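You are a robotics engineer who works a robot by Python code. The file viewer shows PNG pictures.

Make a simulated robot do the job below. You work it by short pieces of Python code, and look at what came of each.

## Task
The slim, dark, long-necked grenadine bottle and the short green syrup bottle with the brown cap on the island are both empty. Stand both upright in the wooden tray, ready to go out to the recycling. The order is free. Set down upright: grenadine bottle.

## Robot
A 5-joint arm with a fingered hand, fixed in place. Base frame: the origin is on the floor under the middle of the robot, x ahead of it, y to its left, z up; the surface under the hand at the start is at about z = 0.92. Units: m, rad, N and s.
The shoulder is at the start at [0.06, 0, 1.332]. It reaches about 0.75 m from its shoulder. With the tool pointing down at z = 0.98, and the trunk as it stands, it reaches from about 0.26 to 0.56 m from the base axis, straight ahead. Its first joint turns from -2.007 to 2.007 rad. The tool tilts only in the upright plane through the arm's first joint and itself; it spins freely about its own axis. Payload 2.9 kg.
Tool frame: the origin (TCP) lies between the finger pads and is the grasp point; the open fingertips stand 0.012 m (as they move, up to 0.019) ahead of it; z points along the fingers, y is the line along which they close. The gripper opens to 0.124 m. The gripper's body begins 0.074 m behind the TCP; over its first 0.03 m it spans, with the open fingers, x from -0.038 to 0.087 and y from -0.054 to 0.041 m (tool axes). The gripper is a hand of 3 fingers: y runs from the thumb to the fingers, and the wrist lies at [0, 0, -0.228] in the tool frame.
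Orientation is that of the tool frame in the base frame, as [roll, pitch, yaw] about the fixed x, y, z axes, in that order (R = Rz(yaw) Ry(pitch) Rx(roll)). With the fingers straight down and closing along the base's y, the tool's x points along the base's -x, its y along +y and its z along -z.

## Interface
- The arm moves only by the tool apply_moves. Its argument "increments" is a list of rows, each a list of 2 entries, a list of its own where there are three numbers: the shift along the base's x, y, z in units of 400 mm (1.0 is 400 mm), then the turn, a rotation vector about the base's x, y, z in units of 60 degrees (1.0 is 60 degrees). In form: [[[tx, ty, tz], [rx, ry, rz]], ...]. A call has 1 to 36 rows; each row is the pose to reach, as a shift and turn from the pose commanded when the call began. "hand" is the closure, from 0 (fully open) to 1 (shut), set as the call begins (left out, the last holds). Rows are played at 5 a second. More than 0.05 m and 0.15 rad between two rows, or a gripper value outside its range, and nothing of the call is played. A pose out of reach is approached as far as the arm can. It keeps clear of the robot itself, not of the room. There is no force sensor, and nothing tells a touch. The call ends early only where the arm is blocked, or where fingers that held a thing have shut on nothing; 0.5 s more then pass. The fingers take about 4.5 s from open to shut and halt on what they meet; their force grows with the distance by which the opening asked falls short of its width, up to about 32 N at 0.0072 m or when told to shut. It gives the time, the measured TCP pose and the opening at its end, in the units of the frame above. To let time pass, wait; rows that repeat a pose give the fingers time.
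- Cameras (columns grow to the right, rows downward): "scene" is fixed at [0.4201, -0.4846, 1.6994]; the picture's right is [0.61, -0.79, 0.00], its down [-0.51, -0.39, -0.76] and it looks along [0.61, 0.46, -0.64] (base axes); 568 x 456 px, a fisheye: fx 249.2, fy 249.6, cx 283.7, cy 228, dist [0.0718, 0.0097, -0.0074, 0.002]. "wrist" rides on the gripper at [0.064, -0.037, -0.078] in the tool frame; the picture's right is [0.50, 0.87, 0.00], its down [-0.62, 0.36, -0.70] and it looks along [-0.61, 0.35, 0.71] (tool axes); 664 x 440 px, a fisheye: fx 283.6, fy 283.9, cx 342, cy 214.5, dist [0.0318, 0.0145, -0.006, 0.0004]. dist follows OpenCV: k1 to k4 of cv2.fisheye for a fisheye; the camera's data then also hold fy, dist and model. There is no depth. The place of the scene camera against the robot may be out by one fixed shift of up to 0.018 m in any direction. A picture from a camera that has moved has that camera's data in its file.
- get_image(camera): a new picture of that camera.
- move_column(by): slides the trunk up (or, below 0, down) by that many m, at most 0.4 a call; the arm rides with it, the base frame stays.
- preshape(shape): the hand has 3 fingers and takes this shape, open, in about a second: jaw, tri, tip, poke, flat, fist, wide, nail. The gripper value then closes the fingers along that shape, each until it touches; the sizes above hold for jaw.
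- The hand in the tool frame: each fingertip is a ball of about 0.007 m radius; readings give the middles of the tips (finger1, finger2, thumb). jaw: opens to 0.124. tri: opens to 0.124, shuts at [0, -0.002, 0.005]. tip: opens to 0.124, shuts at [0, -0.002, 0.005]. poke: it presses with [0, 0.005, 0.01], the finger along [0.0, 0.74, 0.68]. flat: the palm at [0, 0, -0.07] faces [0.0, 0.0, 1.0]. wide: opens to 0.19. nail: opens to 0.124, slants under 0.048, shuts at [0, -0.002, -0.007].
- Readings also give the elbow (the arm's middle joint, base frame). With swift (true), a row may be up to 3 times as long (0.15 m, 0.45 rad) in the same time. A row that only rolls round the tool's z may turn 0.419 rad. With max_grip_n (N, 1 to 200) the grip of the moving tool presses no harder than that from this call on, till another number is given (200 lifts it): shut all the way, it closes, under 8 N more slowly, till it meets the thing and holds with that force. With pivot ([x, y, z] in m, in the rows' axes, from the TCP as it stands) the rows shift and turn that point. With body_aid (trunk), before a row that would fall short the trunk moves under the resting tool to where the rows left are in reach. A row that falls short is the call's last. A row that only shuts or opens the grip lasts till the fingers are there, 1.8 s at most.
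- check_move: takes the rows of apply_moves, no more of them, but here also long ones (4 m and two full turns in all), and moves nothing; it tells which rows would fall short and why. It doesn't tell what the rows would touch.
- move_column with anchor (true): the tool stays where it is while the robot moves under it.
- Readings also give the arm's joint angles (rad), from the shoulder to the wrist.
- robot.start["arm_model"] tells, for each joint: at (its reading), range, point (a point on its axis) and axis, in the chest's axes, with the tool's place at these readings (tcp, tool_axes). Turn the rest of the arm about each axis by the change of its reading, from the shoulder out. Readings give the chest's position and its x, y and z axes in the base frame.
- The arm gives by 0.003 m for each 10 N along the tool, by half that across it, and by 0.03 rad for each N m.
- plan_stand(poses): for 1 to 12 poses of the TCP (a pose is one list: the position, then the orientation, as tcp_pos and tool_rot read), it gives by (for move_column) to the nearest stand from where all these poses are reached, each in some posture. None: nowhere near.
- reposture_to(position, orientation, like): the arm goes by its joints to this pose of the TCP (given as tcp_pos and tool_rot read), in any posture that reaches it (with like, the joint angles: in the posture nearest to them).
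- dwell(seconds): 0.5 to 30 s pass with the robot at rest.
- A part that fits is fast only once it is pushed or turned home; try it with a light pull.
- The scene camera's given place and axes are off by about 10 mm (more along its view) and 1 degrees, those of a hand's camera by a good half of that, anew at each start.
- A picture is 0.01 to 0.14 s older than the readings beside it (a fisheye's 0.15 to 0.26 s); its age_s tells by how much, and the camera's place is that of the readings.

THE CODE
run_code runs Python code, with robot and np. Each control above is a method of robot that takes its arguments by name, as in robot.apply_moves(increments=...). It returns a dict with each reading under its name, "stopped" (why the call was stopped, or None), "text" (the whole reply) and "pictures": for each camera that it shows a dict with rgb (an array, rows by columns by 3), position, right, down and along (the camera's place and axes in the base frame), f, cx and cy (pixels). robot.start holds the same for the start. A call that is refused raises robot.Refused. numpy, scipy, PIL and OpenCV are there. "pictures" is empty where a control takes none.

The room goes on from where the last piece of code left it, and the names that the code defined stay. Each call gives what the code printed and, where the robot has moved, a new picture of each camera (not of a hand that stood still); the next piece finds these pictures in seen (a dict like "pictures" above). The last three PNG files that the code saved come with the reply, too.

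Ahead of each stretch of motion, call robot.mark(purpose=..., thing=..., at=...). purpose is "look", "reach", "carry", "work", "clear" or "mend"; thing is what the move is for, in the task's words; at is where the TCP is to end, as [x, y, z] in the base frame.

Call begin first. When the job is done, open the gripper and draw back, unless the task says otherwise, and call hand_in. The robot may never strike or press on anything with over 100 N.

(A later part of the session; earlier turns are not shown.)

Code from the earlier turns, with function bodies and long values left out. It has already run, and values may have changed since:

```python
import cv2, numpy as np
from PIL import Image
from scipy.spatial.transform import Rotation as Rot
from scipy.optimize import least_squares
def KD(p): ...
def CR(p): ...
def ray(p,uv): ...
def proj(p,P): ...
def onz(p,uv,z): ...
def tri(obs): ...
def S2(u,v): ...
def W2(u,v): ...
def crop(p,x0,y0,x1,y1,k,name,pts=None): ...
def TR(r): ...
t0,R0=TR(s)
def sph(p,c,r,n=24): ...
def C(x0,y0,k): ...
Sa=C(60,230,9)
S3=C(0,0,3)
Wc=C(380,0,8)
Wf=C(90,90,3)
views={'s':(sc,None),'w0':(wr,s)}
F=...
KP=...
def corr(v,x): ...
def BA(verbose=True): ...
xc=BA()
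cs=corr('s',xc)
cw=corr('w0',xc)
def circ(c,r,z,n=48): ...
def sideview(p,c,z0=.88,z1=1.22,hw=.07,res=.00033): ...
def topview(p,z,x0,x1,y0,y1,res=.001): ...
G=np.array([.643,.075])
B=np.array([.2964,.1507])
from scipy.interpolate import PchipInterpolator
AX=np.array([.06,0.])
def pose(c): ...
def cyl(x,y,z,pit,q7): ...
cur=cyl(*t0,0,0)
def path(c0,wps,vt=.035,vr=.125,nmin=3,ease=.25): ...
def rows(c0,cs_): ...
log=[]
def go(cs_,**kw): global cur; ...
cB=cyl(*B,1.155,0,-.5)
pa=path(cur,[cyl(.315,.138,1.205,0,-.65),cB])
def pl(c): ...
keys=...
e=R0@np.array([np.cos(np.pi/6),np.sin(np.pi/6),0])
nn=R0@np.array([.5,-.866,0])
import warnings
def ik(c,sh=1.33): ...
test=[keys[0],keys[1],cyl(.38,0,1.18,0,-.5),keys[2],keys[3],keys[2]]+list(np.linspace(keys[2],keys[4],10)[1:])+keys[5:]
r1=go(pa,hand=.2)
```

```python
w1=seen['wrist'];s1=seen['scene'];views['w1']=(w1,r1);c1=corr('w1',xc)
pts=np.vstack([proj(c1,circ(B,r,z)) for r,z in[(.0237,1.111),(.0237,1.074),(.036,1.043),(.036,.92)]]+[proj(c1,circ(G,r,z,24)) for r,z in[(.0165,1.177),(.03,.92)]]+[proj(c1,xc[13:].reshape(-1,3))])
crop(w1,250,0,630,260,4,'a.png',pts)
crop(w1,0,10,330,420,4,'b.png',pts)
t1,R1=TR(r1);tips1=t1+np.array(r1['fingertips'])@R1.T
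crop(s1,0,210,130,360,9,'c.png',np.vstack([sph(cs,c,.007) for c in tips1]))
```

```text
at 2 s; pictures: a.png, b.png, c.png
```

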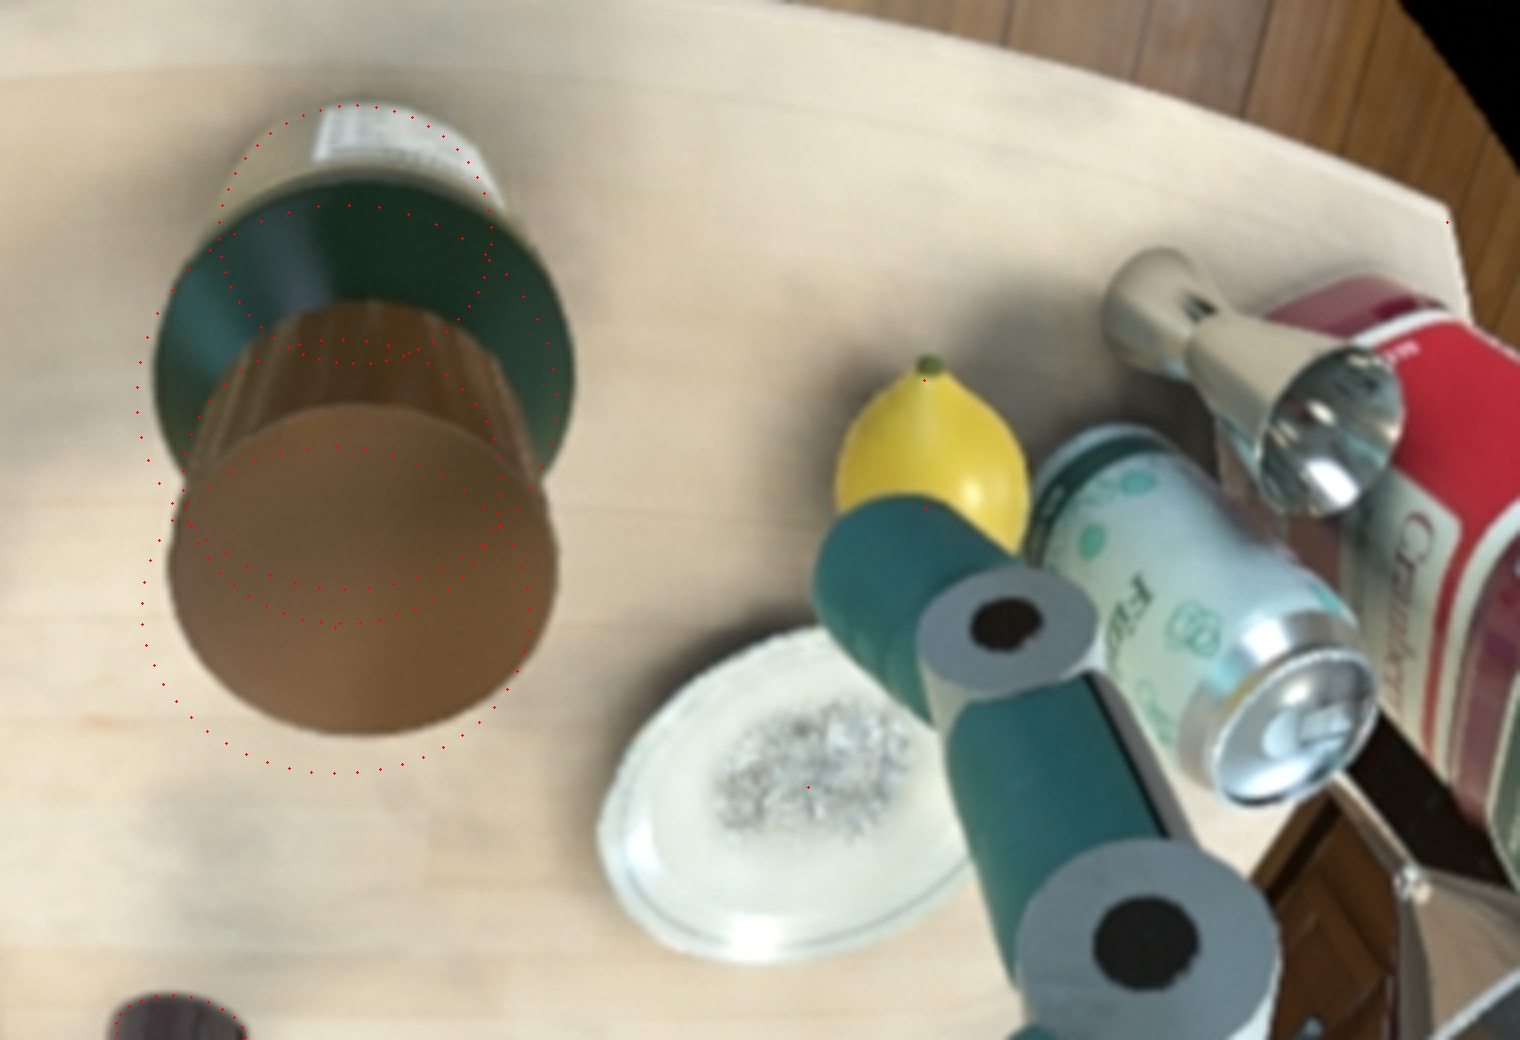

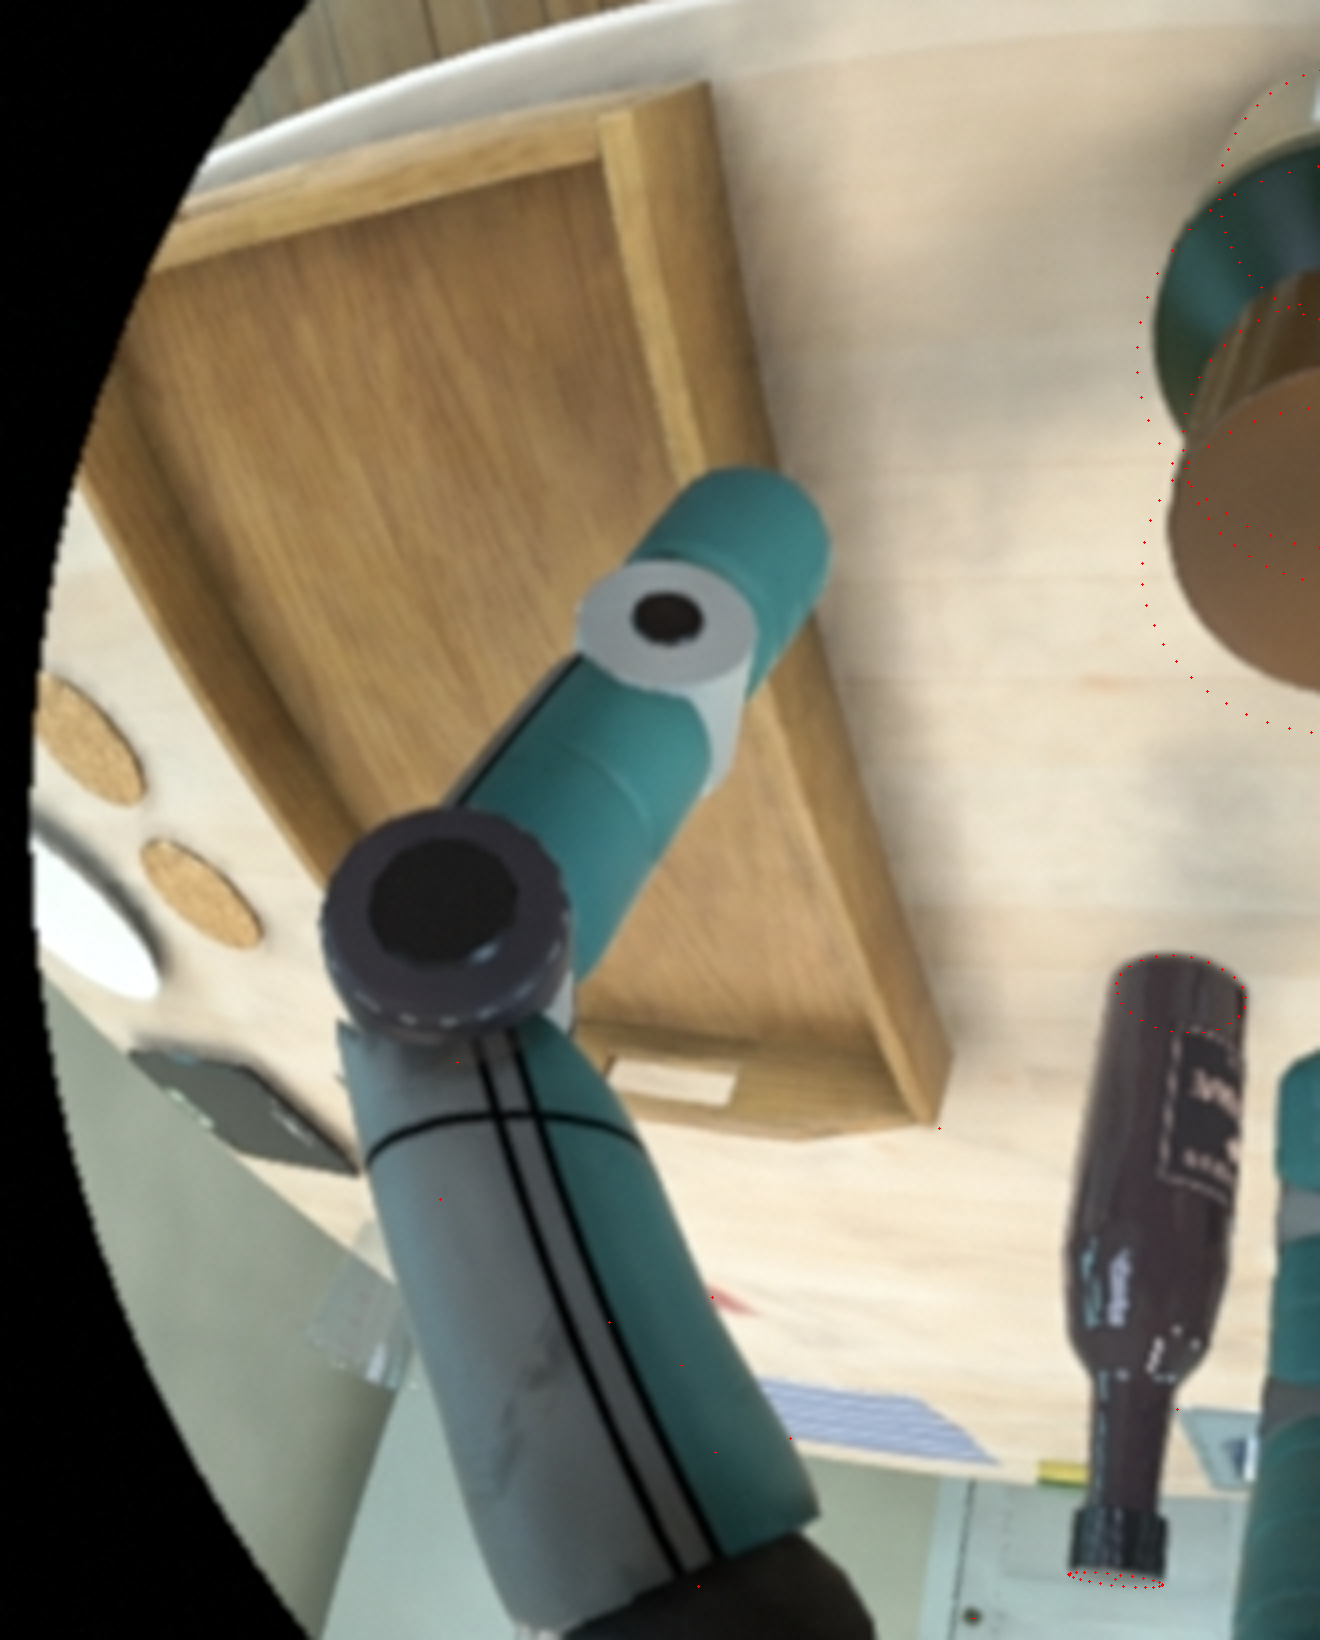

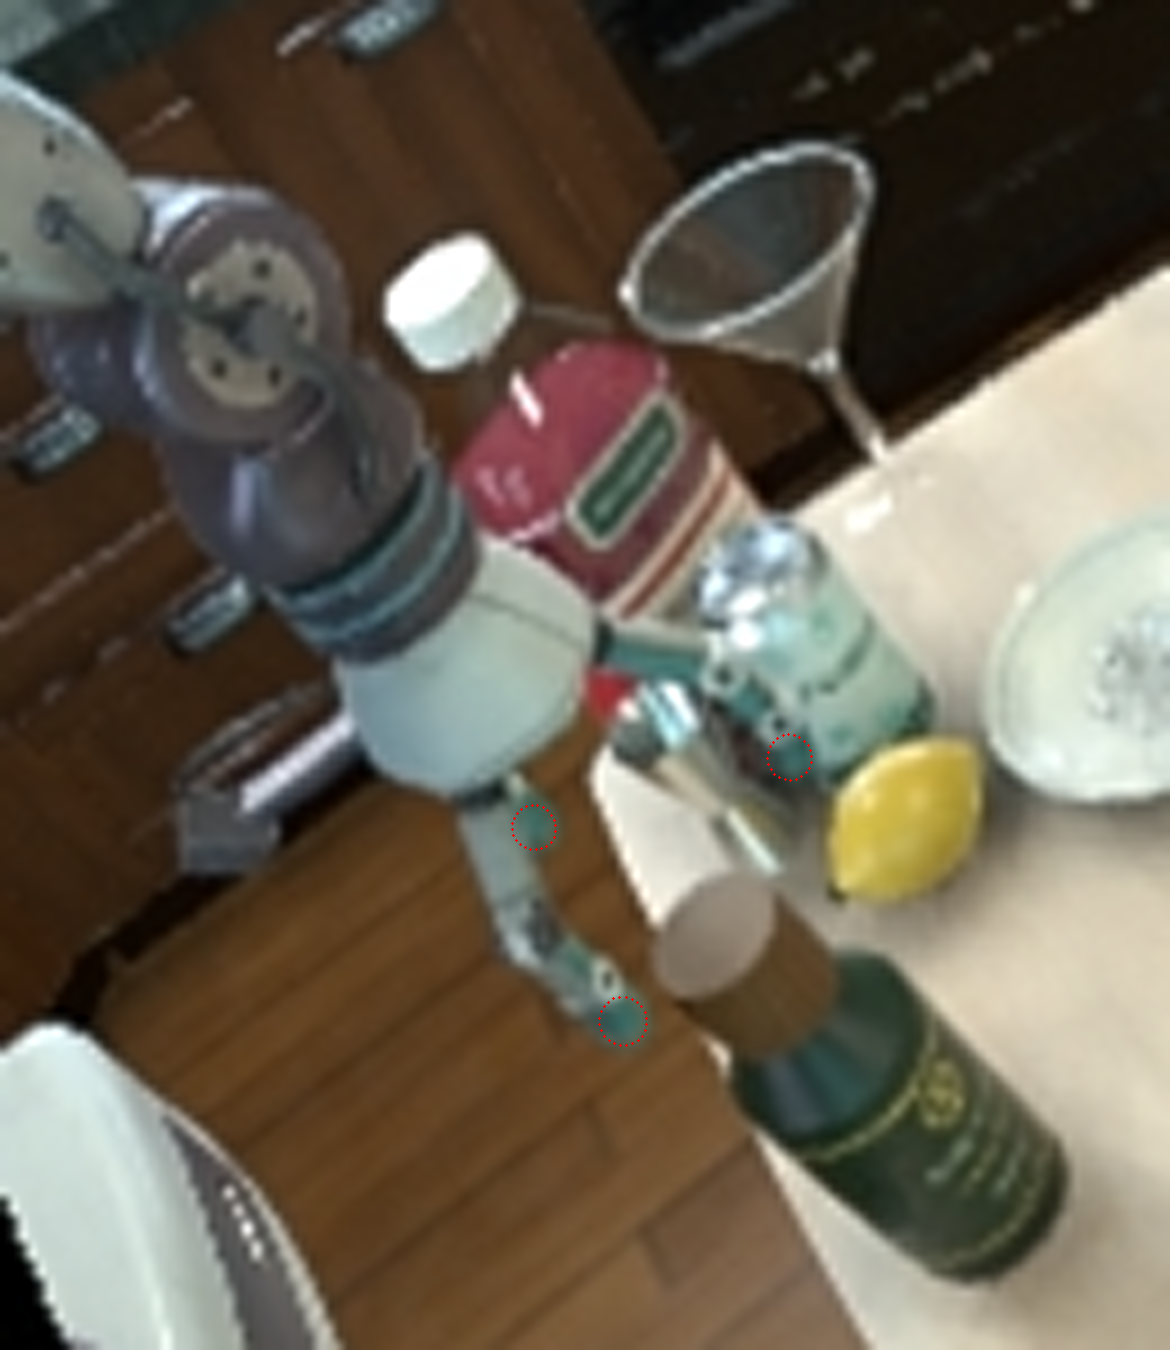

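```python
A1=C(250,0,4);B1=C(0,10,4);S1=C(0,210,9)
def cfit(p,uvs,z):
    P=np.array([onz(p,uv,z)[:2] for uv in uvs]);o=least_squares(lambda x:np.linalg.norm(P-x[:2],axis=1)-x[2],np.r_[P.mean(0),.02])
    print('circle',o.x,np.abs(o.fun).max());return proj(p,np.r_[o.x[:2],z])[0]
e1=[A1(*q) for q in[(168,565),(558,565),(362,402),(362,736),(225,683),(505,680),(230,447),(495,447)]]
e0=[Wc(*q) for q in[(497,345),(921,330),(715,116),(695,563),(860,175),(850,495),(555,505),(565,175)]]
u1=cfit(c1,e1,1.11);u0=cfit(cw,e0,1.11)
F['green']=([('s',Sa(173,755),.5),('w0',u0,.8),('w1',u1,1.2)],None)
F['lemontip'][0].append(('w1',A1(930,364),1))
F['dish'][0].append(('w1',A1(815,768),1.5))
F['corner'][0].append(('w1',A1(1448,206),1.5))
F['gren'][0].append(('w1',B1(1117,1573),1))
F['trayFL'][0].append(('w1',B1(934,1124),1))
F['knob'][0].append(('w1',B1(972,1615),.7))
F['sinkN'][0].append(('w1',B1(1178,1407),1.2))
F['trayNL']=([('s',S2(592,1132),1),('w1',B1(631,110),1.2)],None)
F['coaster']=([('s',S3(1053,1263),.7),('w1',B1(201,894),1)],(.005,.003))
KP+=[('s',tips1[0],S1(536,828),.8),('s',tips1[1],S1(790,757),1),('s',tips1[2],S1(622,1018),.8)]
xc=BA();cs=corr('s',xc);cw=corr('w0',xc);c1=corr('w1',xc)
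cfit(c1,e1,xc[18]);cfit(cw,e0,xc[18])
```

```text
circle [0.2909 0.154  0.0233] 0.0002539473611650189
circle [0.2965 0.1522 0.0239] 0.0004372792266476265
gren [0.6454 0.0769 1.1746] [ 0.4  0.5  0.3  0.  -0.1  0.4]
green [0.294  0.1549 1.1052] [ 0.4  0.6  0.1 -0.5  0.4  0.5]
lemontip [0.3092 0.309  0.9434] [ 0.5  0.3  0.2 -0.1  0.1  0.2  0.3]
lemon [0.3498 0.3228 0.9409] [0.  0.3 0.  0.2 0.1]
dish [0.4786 0.3283 0.9172] [-0.1  0.7  0.4 -0.1 -0.2  0.9 -0.6]
trayFL [ 0.7095 -0.0501  0.9579] [-0.1 -0.4 -0.5 -0.5  0.8  0.2]
trayFR [ 0.6925 -0.3569  0.9601] [-0.  0.  0.  0.]
stain [ 1.1535 -0.417   0.9136] [ 0.4  0.3  0.5 -0.1  0.1]
barspoon [ 1.2834 -0.6126  0.9184] [-0.1 -0.1 -0.1 -0.1 -0.1]
barend [ 1.0202 -0.6505  0.918 ] [-0.2 -0.1 -0.3  0.1 -0.2]
clothN [ 1.4138 -0.5916  0.9153] [-0.2 -0.1 -0.4  0.2 -0.2]
clothF [ 1.7019 -0.5751  0.9154] [-0.1  0.  -0.3  0.2 -0.1]
redtop [ 1.7485 -0.6871  1.1354] [0.1 0.4 0.1 0.4]
redlab [ 1.7163 -0.6899  0.9497] [-0.  -0.1 -0.  -0.1]
sinkN [ 1.3408 -0.003   0.9154] [-0.2 -0.5 -0.1 -0.2 -0.1 -0.  -0.1]
blfoot [1.0518 0.2074 0.916 ] [ 0.2 -0.2  0.1 -0.3  0.2]
blvent [1.0476 0.2917 0.9799] [-0.  -0.1 -0.  -0.1]
icetop [1.5634 0.4849 1.1503] [-0.1 -0.3 -0.1 -0.2]
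knob [ 3.5339 -0.8292  0.9685] [ 0.1  0.3 -0.  -0.1  0.2  0.4]
switch [ 3.5661 -1.143   1.1881] [0.1 0.2 0.  0.2]
corner [0.2213 0.5096 0.9134] [-0.4  0.2  0.  -0.3  0.   0.4 -0.1]
trayNL [ 0.249  -0.0252  0.9594] [-0.3  0.4  0.1  0.2]
coaster [ 0.6125 -0.5731  0.9183] [-0.  -0.1 -0.2 -0.1 -0.1]
s [ 0.9 -0.2] s [-1.3  0.1] s [-0.3 -1.8] w0 [-1.2  0.5] w0 [-0.6 -1. ] w0 [-0.  -0.6] s [-0.5  0.6] s [-0.  -0.5] s [-0.  -0.3] s [ 0.2 -0.1] 
 [ 0.0144  0.014  -0.0297 -0.0175  0.0031 -0.0016  0.0032  0.0027  0.0055
 -0.0017  0.0006 -0.0056  0.9136] 
 [0.0037 0.0047 0.0041 0.0053 0.0041 0.0052 0.0009 0.0009 0.001  0.003
 0.0033 0.005  0.0034 0.0026 0.0018 0.0018 0.0009 0.0009 0.0015]
circle [0.2937 0.1547 0.0243] 0.00025480824600189467
circle [0.2944 0.1551 0.0245] 0.00042457576884119205
at 2 s; pictures: none, as the robot has not moved
```

```python
B=np.array([.2938,.1545])
cBg=cyl(*B,1.088,0,-.5)
r=go(path(cur,[cBg],vt=.022))
r2=go([cur],hand=1,max_grip_n=22)
```

```text
t: 3.8
tcp_pos: [0.2947, 0.1532, 1.0918]
tool_rot: [-3.14, 0.002, 2.66]
finger_gap: 0.0979
shape: jaw
fingertips: [[0.0484, 0.0273, 0.0045], [-0.0493, 0.0271, 0.0046], [0.0, -0.0571, 0.0047]]
joint angles: [-0.572, 0.688, 0.0, 2.306, 0.0, 0.148, -0.515]
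elbow: [0.2358, 0.1169, 1.5407]
joints allow a turn about the tool's z of: [3.491, -2.443]
trunk travel left (down, up): [-0.873, 0.117]
chest position: [-0.0002, 0.003, 1.3315]
chest axes: [[1.0, 0.0, -0.0004], [0.0, 1.0, -0.0019], [0.0004, 0.0019, 1.0]]
stopped None rows 5 cmd [0.2938 0.1545 1.088 ] err [ 0.0009 -0.0013  0.0038] [-0.0023 -0.001   0.0053]
t: 7.0
tcp_pos: [0.2951, 0.153, 1.0906]
tool_rot: [-3.139, -0.001, 2.656]
finger_gap: 0.0427
shape: jaw
fingertips: [[0.0248, 0.0143, 0.0034], [-0.0243, 0.0147, 0.0052], [0.0001, -0.0254, 0.0041]]
joint angles: [-0.572, 0.691, 0.0, 2.304, 0.0, 0.147, -0.515]
elbow: [0.2389, 0.115, 1.5339]
joints allow a turn about the tool's z of: [3.491, -2.443]
trunk travel left (down, up): [-0.873, 0.117]
chest position: [-0.0002, 0.003, 1.3315]
chest axes: [[1.0, 0.0, -0.0004], [0.0, 1.0, -0.0019], [0.0004, 0.0019, 1.0]]
stopped None rows 1 cmd [0.2938 0.1545 1.088 ] err [ 0.0013 -0.0015  0.0026] [-0.0018  0.0021  0.0013]
at 7 s; pictures: scene, wrist
```

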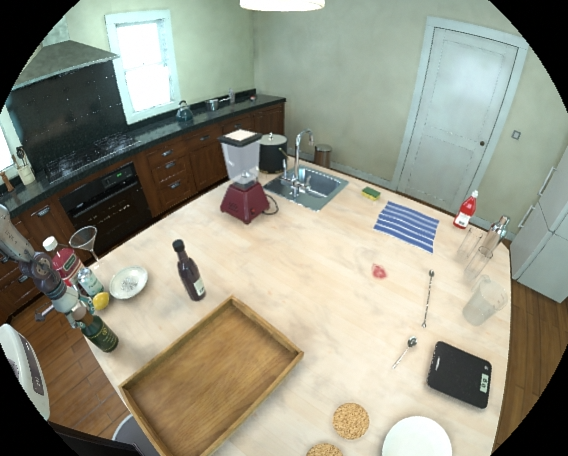

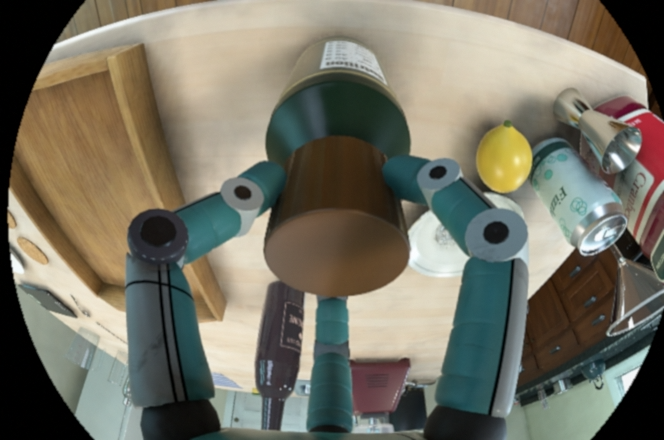

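```python
w2=seen['wrist'];s2=seen['scene'];views['w2']=(w2,r2);c2=corr('w2',xc)
pts=np.vstack([proj(c2,circ(B,r,z)) for r,z in[(.0243,1.105),(.0243,1.068),(.036,1.037),(.036,.914)]]+[proj(c2,xc[13:].reshape(-1,3))])
crop(w2,200,0,560,320,4,'a.png',pts)
crop(w2,0,30,250,340,5,'b.png')
crop(s2,110,285,315,456,7,'c.png')
```

```text
at 7 s; pictures: a.png, b.png, c.png
```

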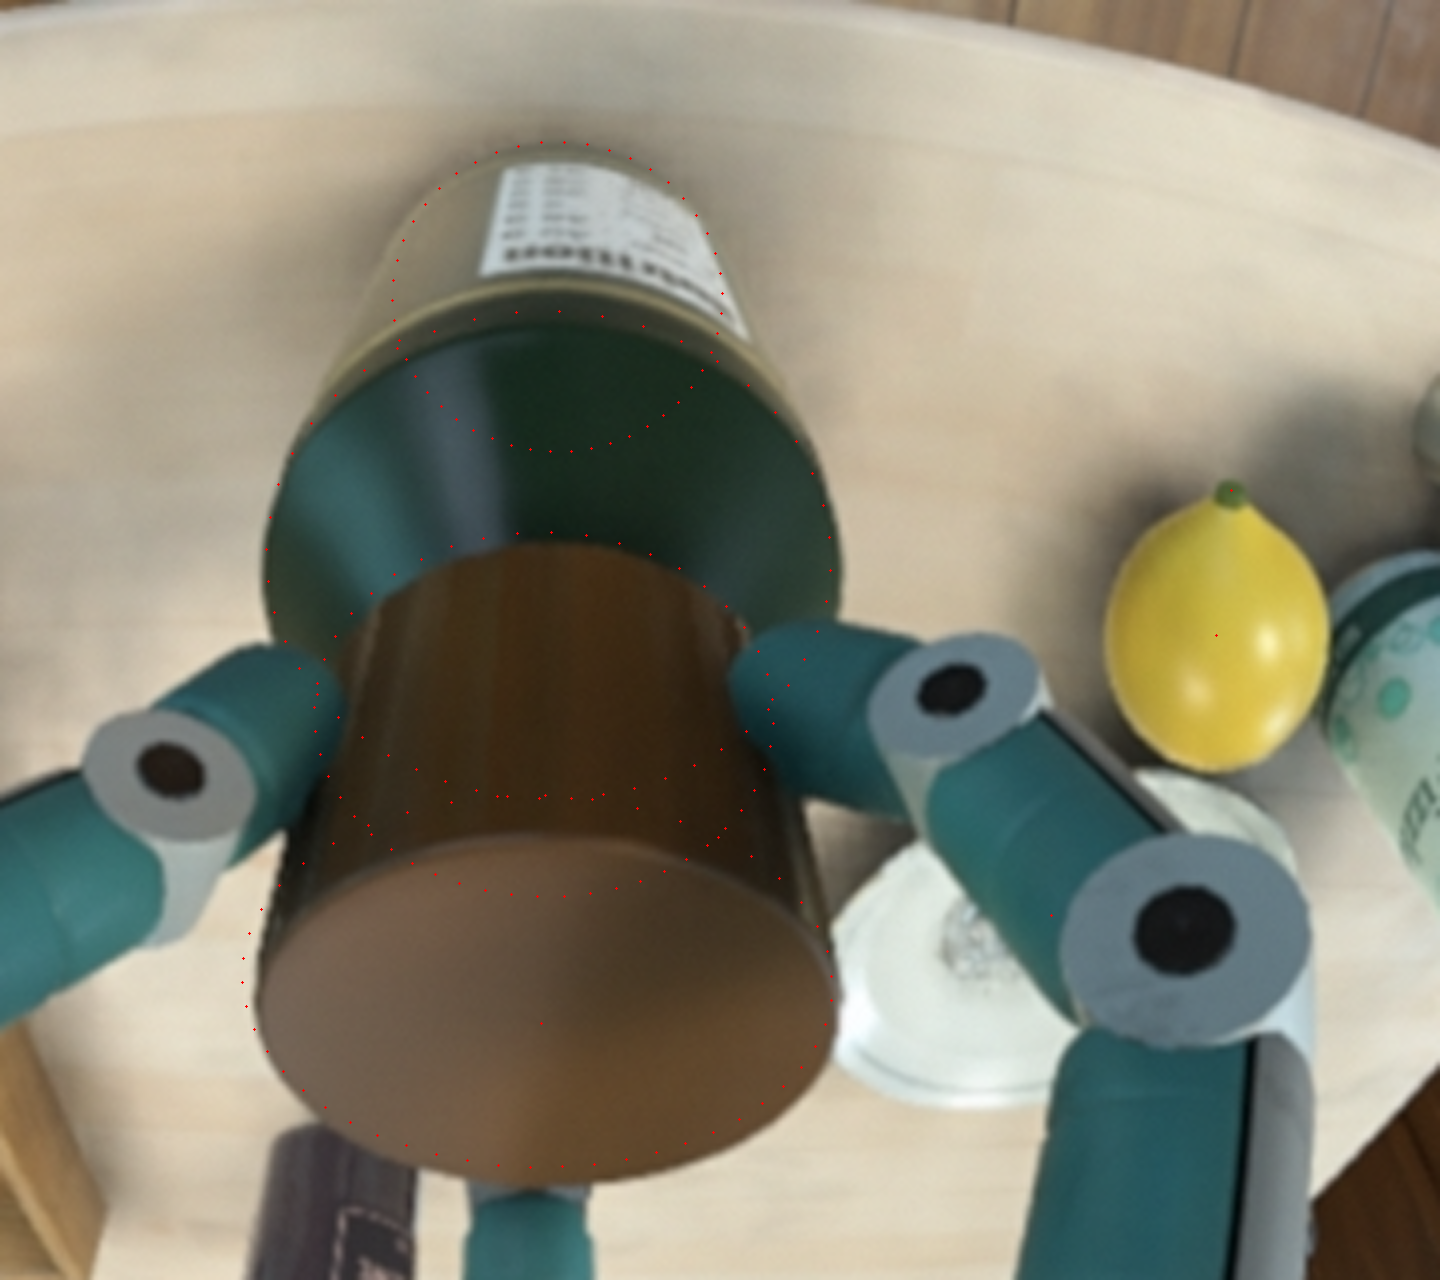

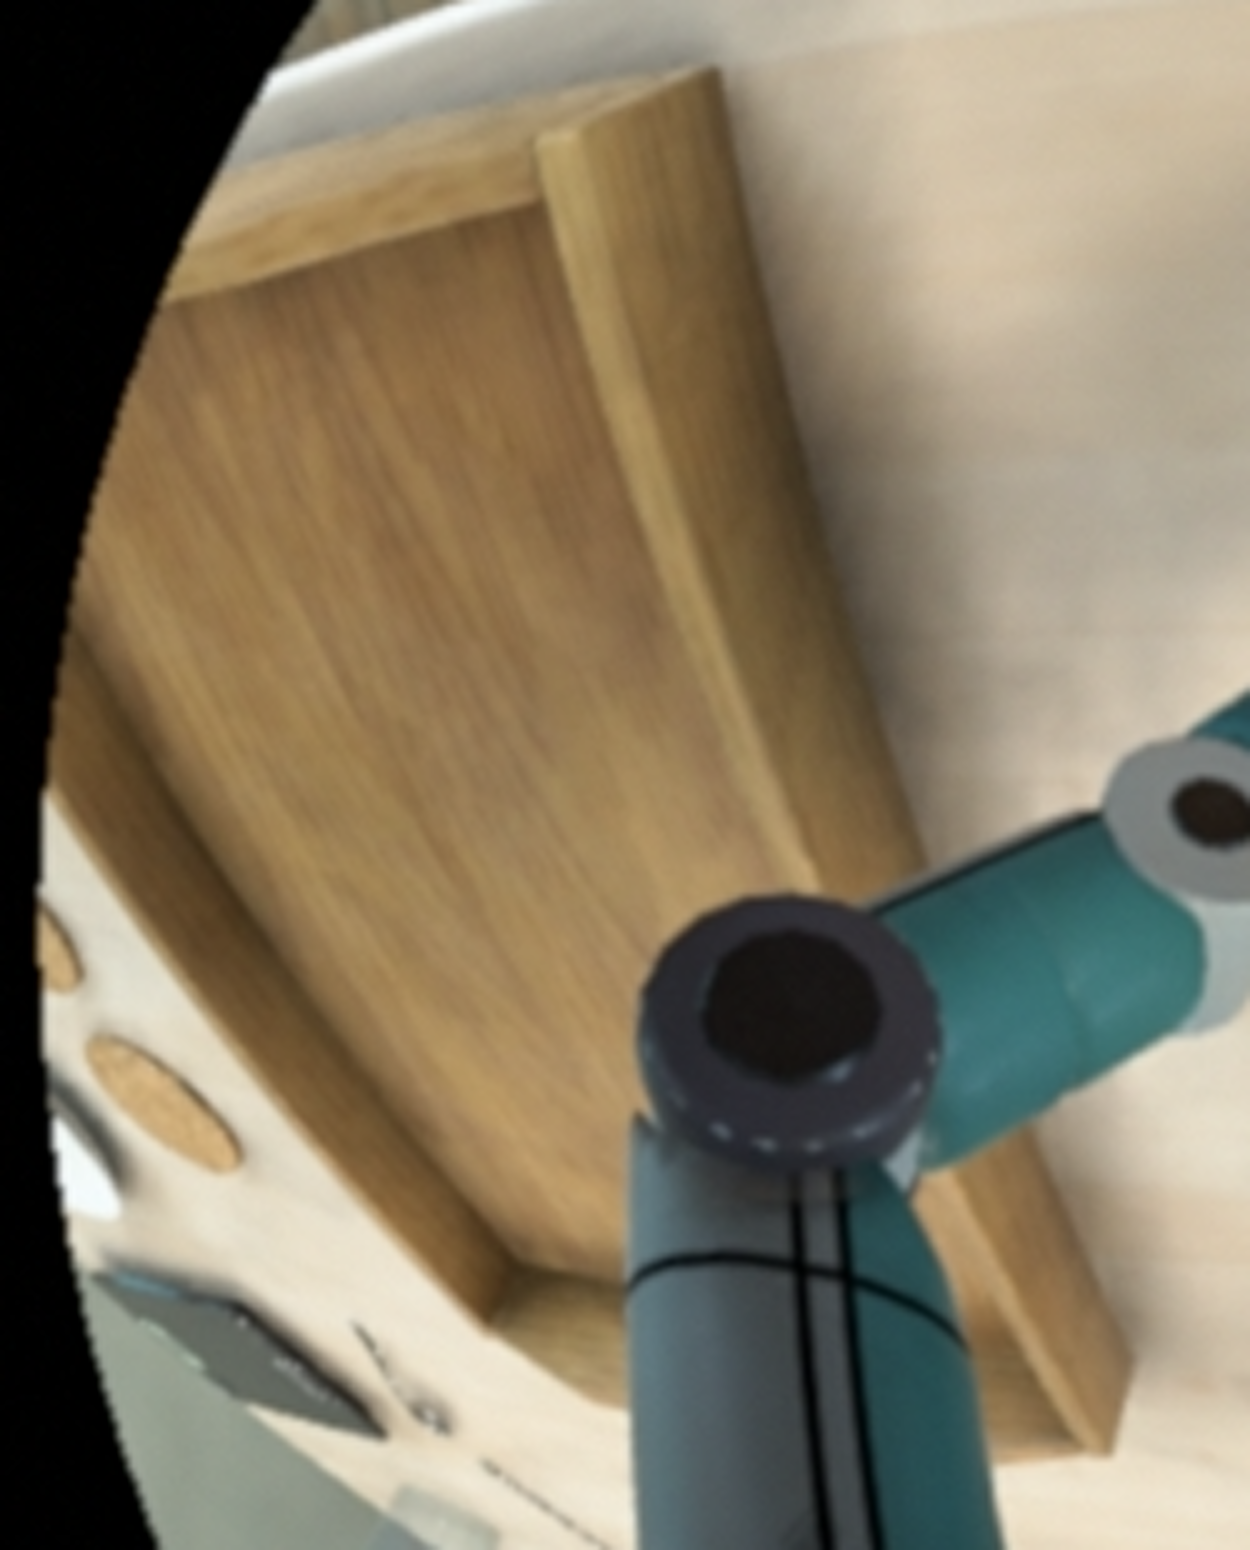

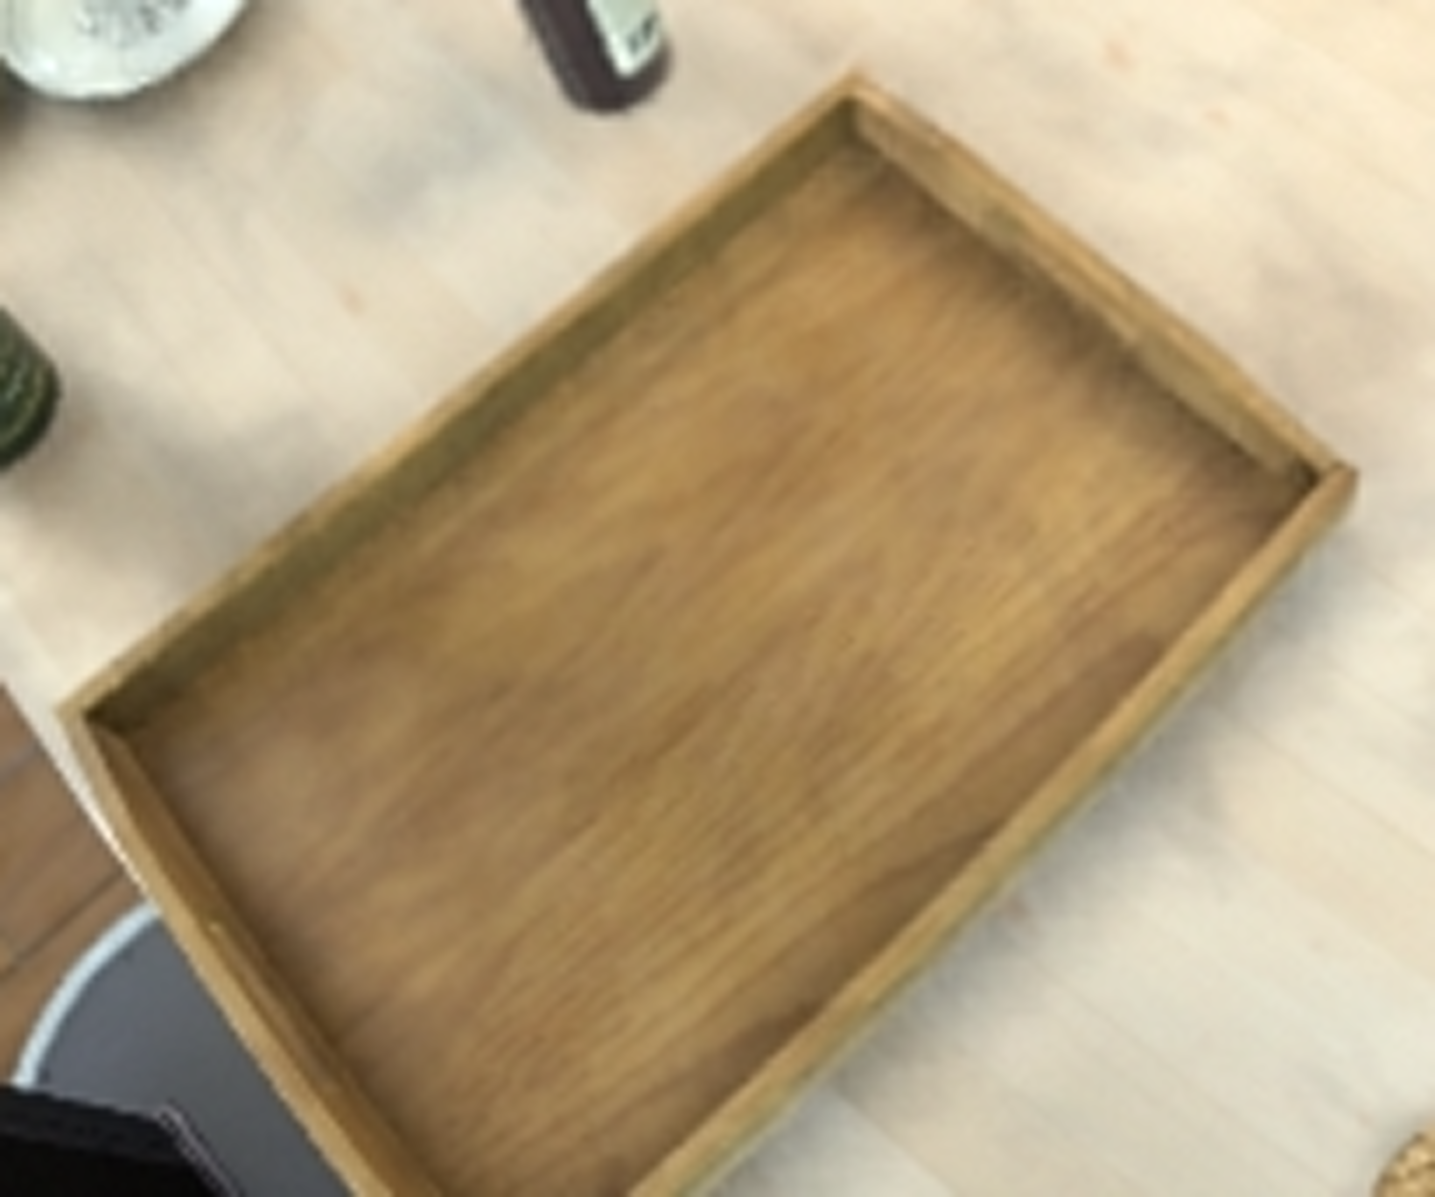

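```python
B2=C(0,30,5);A2=C(200,0,4);St=C(110,285,7)
F['lemontip'][0].append(('w2',A2(1230,493),1))
F['lemon'][0].append(('w2',A2(1217,637),1.5))
F['trayFL'][0].append(('w2',B2(1110,1456),1))
F['trayNL'][0].append(('w2',B2(577,127),1))
F['trayFR'][0].append(('w2',B2(487,1334),1))
F['coaster'][0].append(('w2',B2(163,1104),1))
F['trayNLb']=([('w1',B1(707,81),1),('w2',B2(719,66),1)],(0,.001))
F['trayFLb']=([('w1',B1(951,1056),1),('w2',B2(1134,1359),1)],(0,.001))
xc=BA();cs=corr('s',xc);cw=corr('w0',xc);c1=corr('w1',xc);c2=corr('w2',xc)
X=dict(zip(F,xc[13:].reshape(-1,3)))
def zat(p,uv,xy):
    d=ray(p,uv);k=(np.array(xy[:2])-p['position'][:2])@d[:2]/(d[:2]@d[:2]);return p['position']+k*d
print('outer bottoms',zat(c2,B2(719,66),X['trayNL']),zat(c2,B2(1134,1359),X['trayFL']),zat(c1,B1(951,1056),X['trayFL']))
print('inner FR',zat(c2,B2(519,1264),X['trayFR']+[-.01,.011,0]))
ex=X['trayFL']-X['trayNL'];ex[2]=0;ex/=np.linalg.norm(ex);ey=np.array([-ex[1],ex[0],0])
def onpl(p,uv,P,n): d=ray(p,uv);return p['position']+d*((P-p['position'])@n)/(d@n)
for uv in[B2(200,860),B2(330,1030),B2(440,1175)]: print(onpl(c2,uv,X['trayFR']+.01*ey,ey))
for p,uv in[(c2,B2(600,1280)),(c1,B1(600,1021)),(c1,B1(720,1038)),(c1,B1(800,1045))]: print(onpl(p,uv,X['trayFL']-.01*ex,ex))
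```

```text
gren [0.6455 0.077  1.1747] [ 0.4  0.6  0.2  0.1 -0.1  0.3]
green [0.2941 0.155  1.1052] [ 0.4  0.6  0.1 -0.6  0.4  0.6]
lemontip [0.3095 0.3084 0.9444] [ 0.4  0.2  0.2 -0.2 -0.1  0.5  0.2 -0.3  0.4]
lemon [0.3501 0.3229 0.9415] [-0.   0.2  0.1  0.3 -0.1 -0.1  0.1]
dish [0.4788 0.3284 0.9173] [-0.1  0.7  0.4 -0.1 -0.2  0.9 -0.6]
trayFL [ 0.7096 -0.0501  0.9583] [-0.2 -0.3 -0.7 -0.5  0.8  0.2  0.2 -0.1]
trayFR [ 0.6933 -0.3572  0.9589] [ 0.1  0.2  0.3 -0.1 -0.   0.4]
stain [ 1.1544 -0.4171  0.9137] [ 0.4  0.3  0.6 -0.1  0.1]
barspoon [ 1.2844 -0.6128  0.9185] [-0.  -0.1 -0.1 -0.1 -0.1]
barend [ 1.0209 -0.6507  0.918 ] [-0.2 -0.1 -0.3  0.1 -0.2]
clothN [ 1.415  -0.5918  0.9153] [-0.2 -0.1 -0.4  0.1 -0.1]
clothF [ 1.7036 -0.5753  0.9155] [-0.1  0.  -0.2  0.2 -0.1]
redtop [ 1.7493 -0.6872  1.1361] [0.1 0.4 0.1 0.4]
redlab [ 1.7171 -0.69    0.9503] [-0.  -0.1 -0.  -0.1]
sinkN [ 1.3423 -0.0028  0.9156] [-0.2 -0.5 -0.1 -0.2 -0.1 -0.1 -0. ]
blfoot [1.0528 0.2078 0.9161] [ 0.2 -0.2  0.1 -0.3  0.2]
blvent [1.0482 0.292  0.9803] [-0.  -0.1 -0.  -0.1]
icetop [1.5643 0.4854 1.1513] [-0.1 -0.3 -0.1 -0.2]
knob [ 3.5318 -0.8283  0.9711] [ 0.1  0.3 -0.  -0.1  0.2  0.3]
switch [ 3.5652 -1.1424  1.19  ] [0.  0.2 0.  0.2]
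corner [0.2215 0.5096 0.9134] [-0.4  0.3  0.  -0.3  0.1  0.4 -0.1]
trayNL [ 0.2492 -0.0252  0.9594] [-0.3  0.3  0.1  0.3  0.  -0.1]
coaster [ 0.6133 -0.5732  0.918 ] [-0.  -0.3  0.  -0.1 -0.5 -0.1 -0.2]
trayNLb [ 0.2503 -0.0281  0.9136] [ 0.5  0.2 -0.4 -0.2 -0. ]
trayFLb [ 0.7146 -0.0532  0.9136] [ 0.4  0.1 -0.3 -0.1 -0. ]
s [ 0.9 -0.2] s [-1.3  0.2] s [-0.3 -1.8] w0 [-1.2  0.5] w0 [-0.6 -1. ] w0 [-0.  -0.6] s [-0.5  0.6] s [-0.  -0.5] s [-0.  -0.2] s [ 0.2 -0.2] 
 [ 0.0143  0.0133 -0.0297 -0.0169  0.0025 -0.0013  0.0033  0.0027  0.0056
 -0.0021 -0.0002 -0.0057  0.9136] 
 [0.0036 0.0044 0.0037 0.005  0.0038 0.0051 0.0009 0.0009 0.001  0.0027
 0.0029 0.005  0.0029 0.0025 0.0017 0.0017 0.0009 0.0009 0.0015]
outer bottoms [ 0.2501 -0.0251  0.9171] [ 0.7095 -0.0503  0.9163] [ 0.7089 -0.0517  0.9171]
inner FR [ 0.6823 -0.3471  0.9266]
[ 0.4394 -0.3335  0.9309]
[ 0.5275 -0.3382  0.9269]
[ 0.6145 -0.3429  0.928 ]
[ 0.6861 -0.3     0.9254]
[ 0.6882 -0.2603  0.9264]
[ 0.6925 -0.1807  0.9272]
[ 0.6951 -0.1325  0.9257]
at 7 s; pictures: none, as the robot has not moved
```

```python
PB=np.array([.345,-.25])
robot.mark(purpose='carry',thing='green syrup bottle',at=[.345,-.25,1.099])
a=cur.copy();b=cyl(*PB,1.115,0,-.5)
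def mix(a,b,f,z): c=a+(b-a)*f;c[2]=z;return c
pb=path(cur,[mix(a,b,.02,1.13),mix(a,b,.25,1.172),mix(a,b,.75,1.172),mix(a,b,.98,1.138),b],vt=.035,vr=.11)
print(len(pb),robot.check_move(increments=rows(cur,pb))['text'])
r3=go(pb)
```

```text
20 every row is in reach
fingertips at the last pose, as now bent (base frame): [[0.364, -0.23, 1.112], [0.354, -0.279, 1.111], [0.32, -0.246, 1.112]]
t: 12.2
tcp_pos: [0.3459, -0.2517, 1.1161]
tool_rot: [-3.138, 0.001, 1.356]
finger_gap: 0.0429
shape: jaw
fingertips: [[0.0248, 0.0143, 0.0034], [-0.0256, 0.0154, 0.0039], [0.0001, -0.0254, 0.0041]]
joint angles: [0.723, 0.782, 0.0, 1.792, 0.0, 0.569, -0.506]
elbow: [0.2311, -0.1497, 1.5174]
joints allow a turn about the tool's z of: [3.491, -2.443]
trunk travel left (down, up): [-0.873, 0.117]
chest position: [0.0001, -0.0004, 1.3319]
chest axes: [[1.0, 0.0, -0.0005], [0.0, 1.0, 0.0001], [0.0005, -0.0001, 1.0]]
stopped None rows 20 cmd [ 0.345 -0.25   1.115] err [ 0.0009 -0.0017  0.0011] [-0.0002  0.0037  0.0053]
at 12 s; pictures: scene, wrist
```

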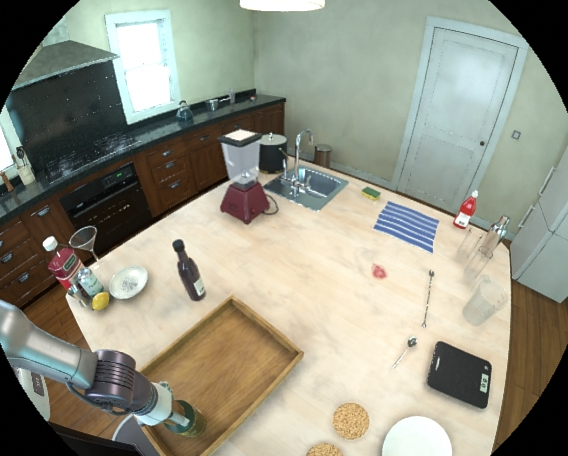

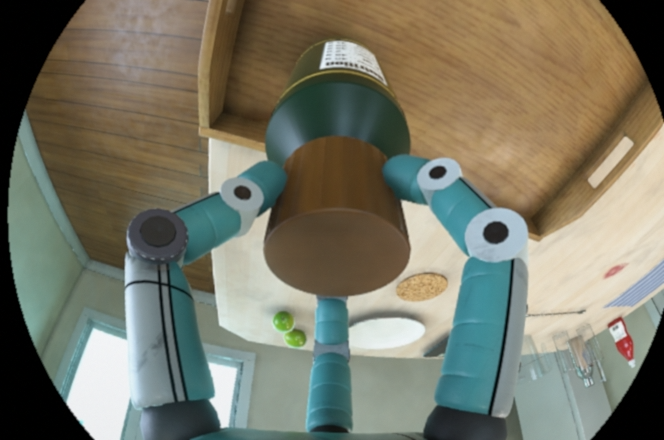

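```python
w3=seen['wrist'];s3=seen['scene'];views['w3']=(w3,r3)
r4=go(path(cur,[cyl(*PB,1.097,0,-.5)],vt=.007))
w4=robot.get_image(camera='wrist')['pictures']['wrist'];views['w4']=(w4,r4)
Image.fromarray(np.hstack([crop(w,230,20,450,310,3,None) for w in(w3,w4)])).save('a.png')
def shift(a,b,x0,y0,x1,y1):
    g=lambda p:cv2.cvtColor(p['rgb'][y0:y1,x0:x1],cv2.COLOR_RGB2GRAY).astype(np.float32)
    M=np.eye(2,3,dtype=np.float32);cc,M=cv2.findTransformECC(g(a),g(b),M,cv2.MOTION_TRANSLATION);return M[:,2],cc
print(shift(w3,w4,322,44,368,66),shift(w3,w4,270,250,400,292))
```

```text
t: 13.6
tcp_pos: [0.3456, -0.2507, 1.0986]
tool_rot: [-3.138, 0.001, 1.356]
finger_gap: 0.0428
shape: jaw
fingertips: [[0.0248, 0.0143, 0.0034], [-0.0256, 0.0154, 0.0039], [0.0001, -0.0254, 0.0041]]
joint angles: [0.724, 0.829, 0.0, 1.791, 0.0, 0.524, -0.508]
elbow: [0.2402, -0.1585, 1.5061]
joints allow a turn about the tool's z of: [3.491, -2.443]
trunk travel left (down, up): [-0.873, 0.117]
chest position: [0.0, -0.0004, 1.3319]
chest axes: [[1.0, 0.0, -0.0004], [0.0, 1.0, 0.0001], [0.0004, -0.0001, 1.0]]
stopped None rows 4 cmd [ 0.345 -0.25   1.097] err [ 0.0006 -0.0007  0.0016] [-0.0002  0.0037  0.0053]
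(array([0.0248, 0.06  ], dtype=float32), 0.9949908139034732) (array([0.4556, 0.1667], dtype=float32), 0.9721165440150947)
at 14 s; pictures: scene, wrist, a.png
```

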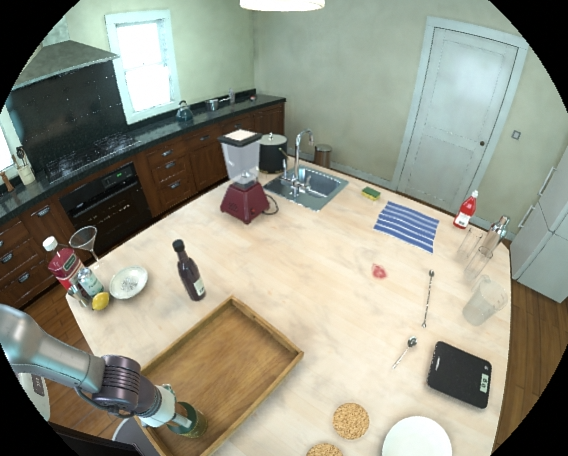

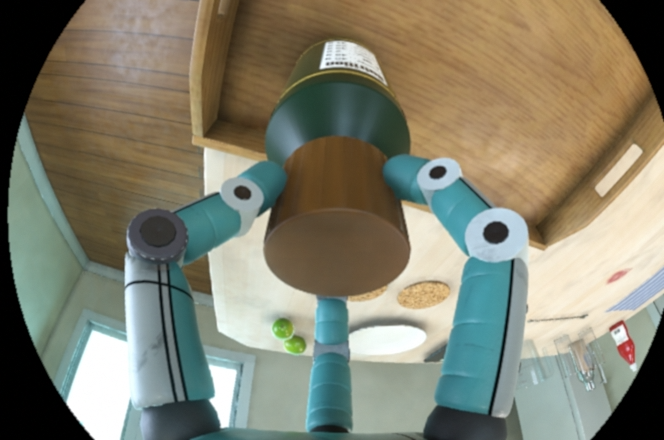

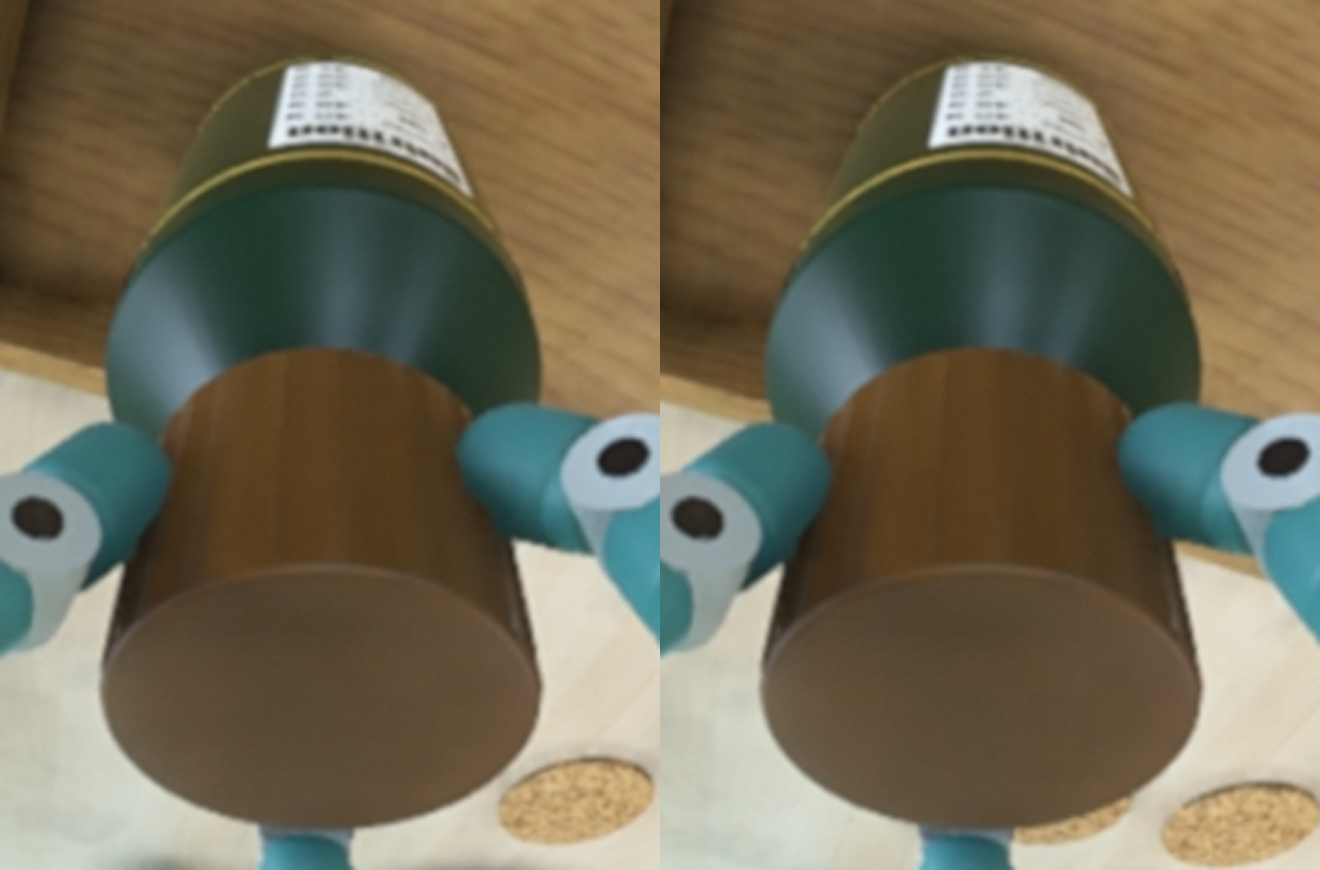

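```python
c3=corr('w3',xc);c4=corr('w4',xc)
def ortho(p,z,x0,x1,y0,y1,res=.001):
    Y,Xx=np.meshgrid(np.arange(y1,y0,-res),np.arange(x1,x0,-res))
    uv=proj(p,np.stack([Xx.ravel(),Y.ravel(),np.full(Xx.size,z)],1)).reshape(*Xx.shape,2).astype(np.float32)
    return cv2.remap(p['rgb'],uv[...,0],uv[...,1],cv2.INTER_CUBIC)
def hp(im): g=im.astype(np.float32).mean(2);g=cv2.GaussianBlur(g,(0,0),1.5)-cv2.GaussianBlur(g,(0,0),8);return (g-g.mean())/g.std()
def sweep(a,b,box):
    zs=np.arange(.90,.945,.0005);cc=[(hp(ortho(a,z,*box))*hp(ortho(b,z,*box))).mean() for z in zs];i=np.argmax(cc);return round(zs[i],4),round(float(cc[i]),2)
cams={'s':cs,'w0':cw,'w1':c1,'w2':c2,'w3':c3,'w4':c4}
for a,b in[('s','w0'),('s','w1'),('s','w2'),('s','w3'),('s','w4'),('w0','w4'),('w1','w4'),('w2','w4'),('w2','w3'),('w0','w2')]:
    print(a,b,sweep(cams[a],cams[b],(.43,.52,-.28,-.17)))
for a,b in[('s','w0'),('s','w1'),('w0','w1')]: print('table',a,b,sweep(cams[a],cams[b],(.40,.56,-.01,.09)))
crop(w4,170,0,664,360,3,'a.png',proj(c4,xc[13:].reshape(-1,3)))
```

```text
s w0 (np.float64(0.9265), 0.1)
s w1 (np.float64(0.927), 0.13)
s w2 (np.float64(0.926), 0.84)
s w3 (np.float64(0.9225), 0.68)
s w4 (np.float64(0.9245), 0.73)
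w0 w4 (np.float64(0.93), 0.16)
w1 w4 (np.float64(0.9275), 0.12)
w2 w4 (np.float64(0.9265), 0.73)
w2 w3 (np.float64(0.927), 0.75)
w0 w2 (np.float64(0.9265), 0.14)
table s w0 (np.float64(0.908), 0.75)
table s w1 (np.float64(0.9145), 0.72)
table w0 w1 (np.float64(0.915), 0.9)
at 14 s; pictures: a.png
```

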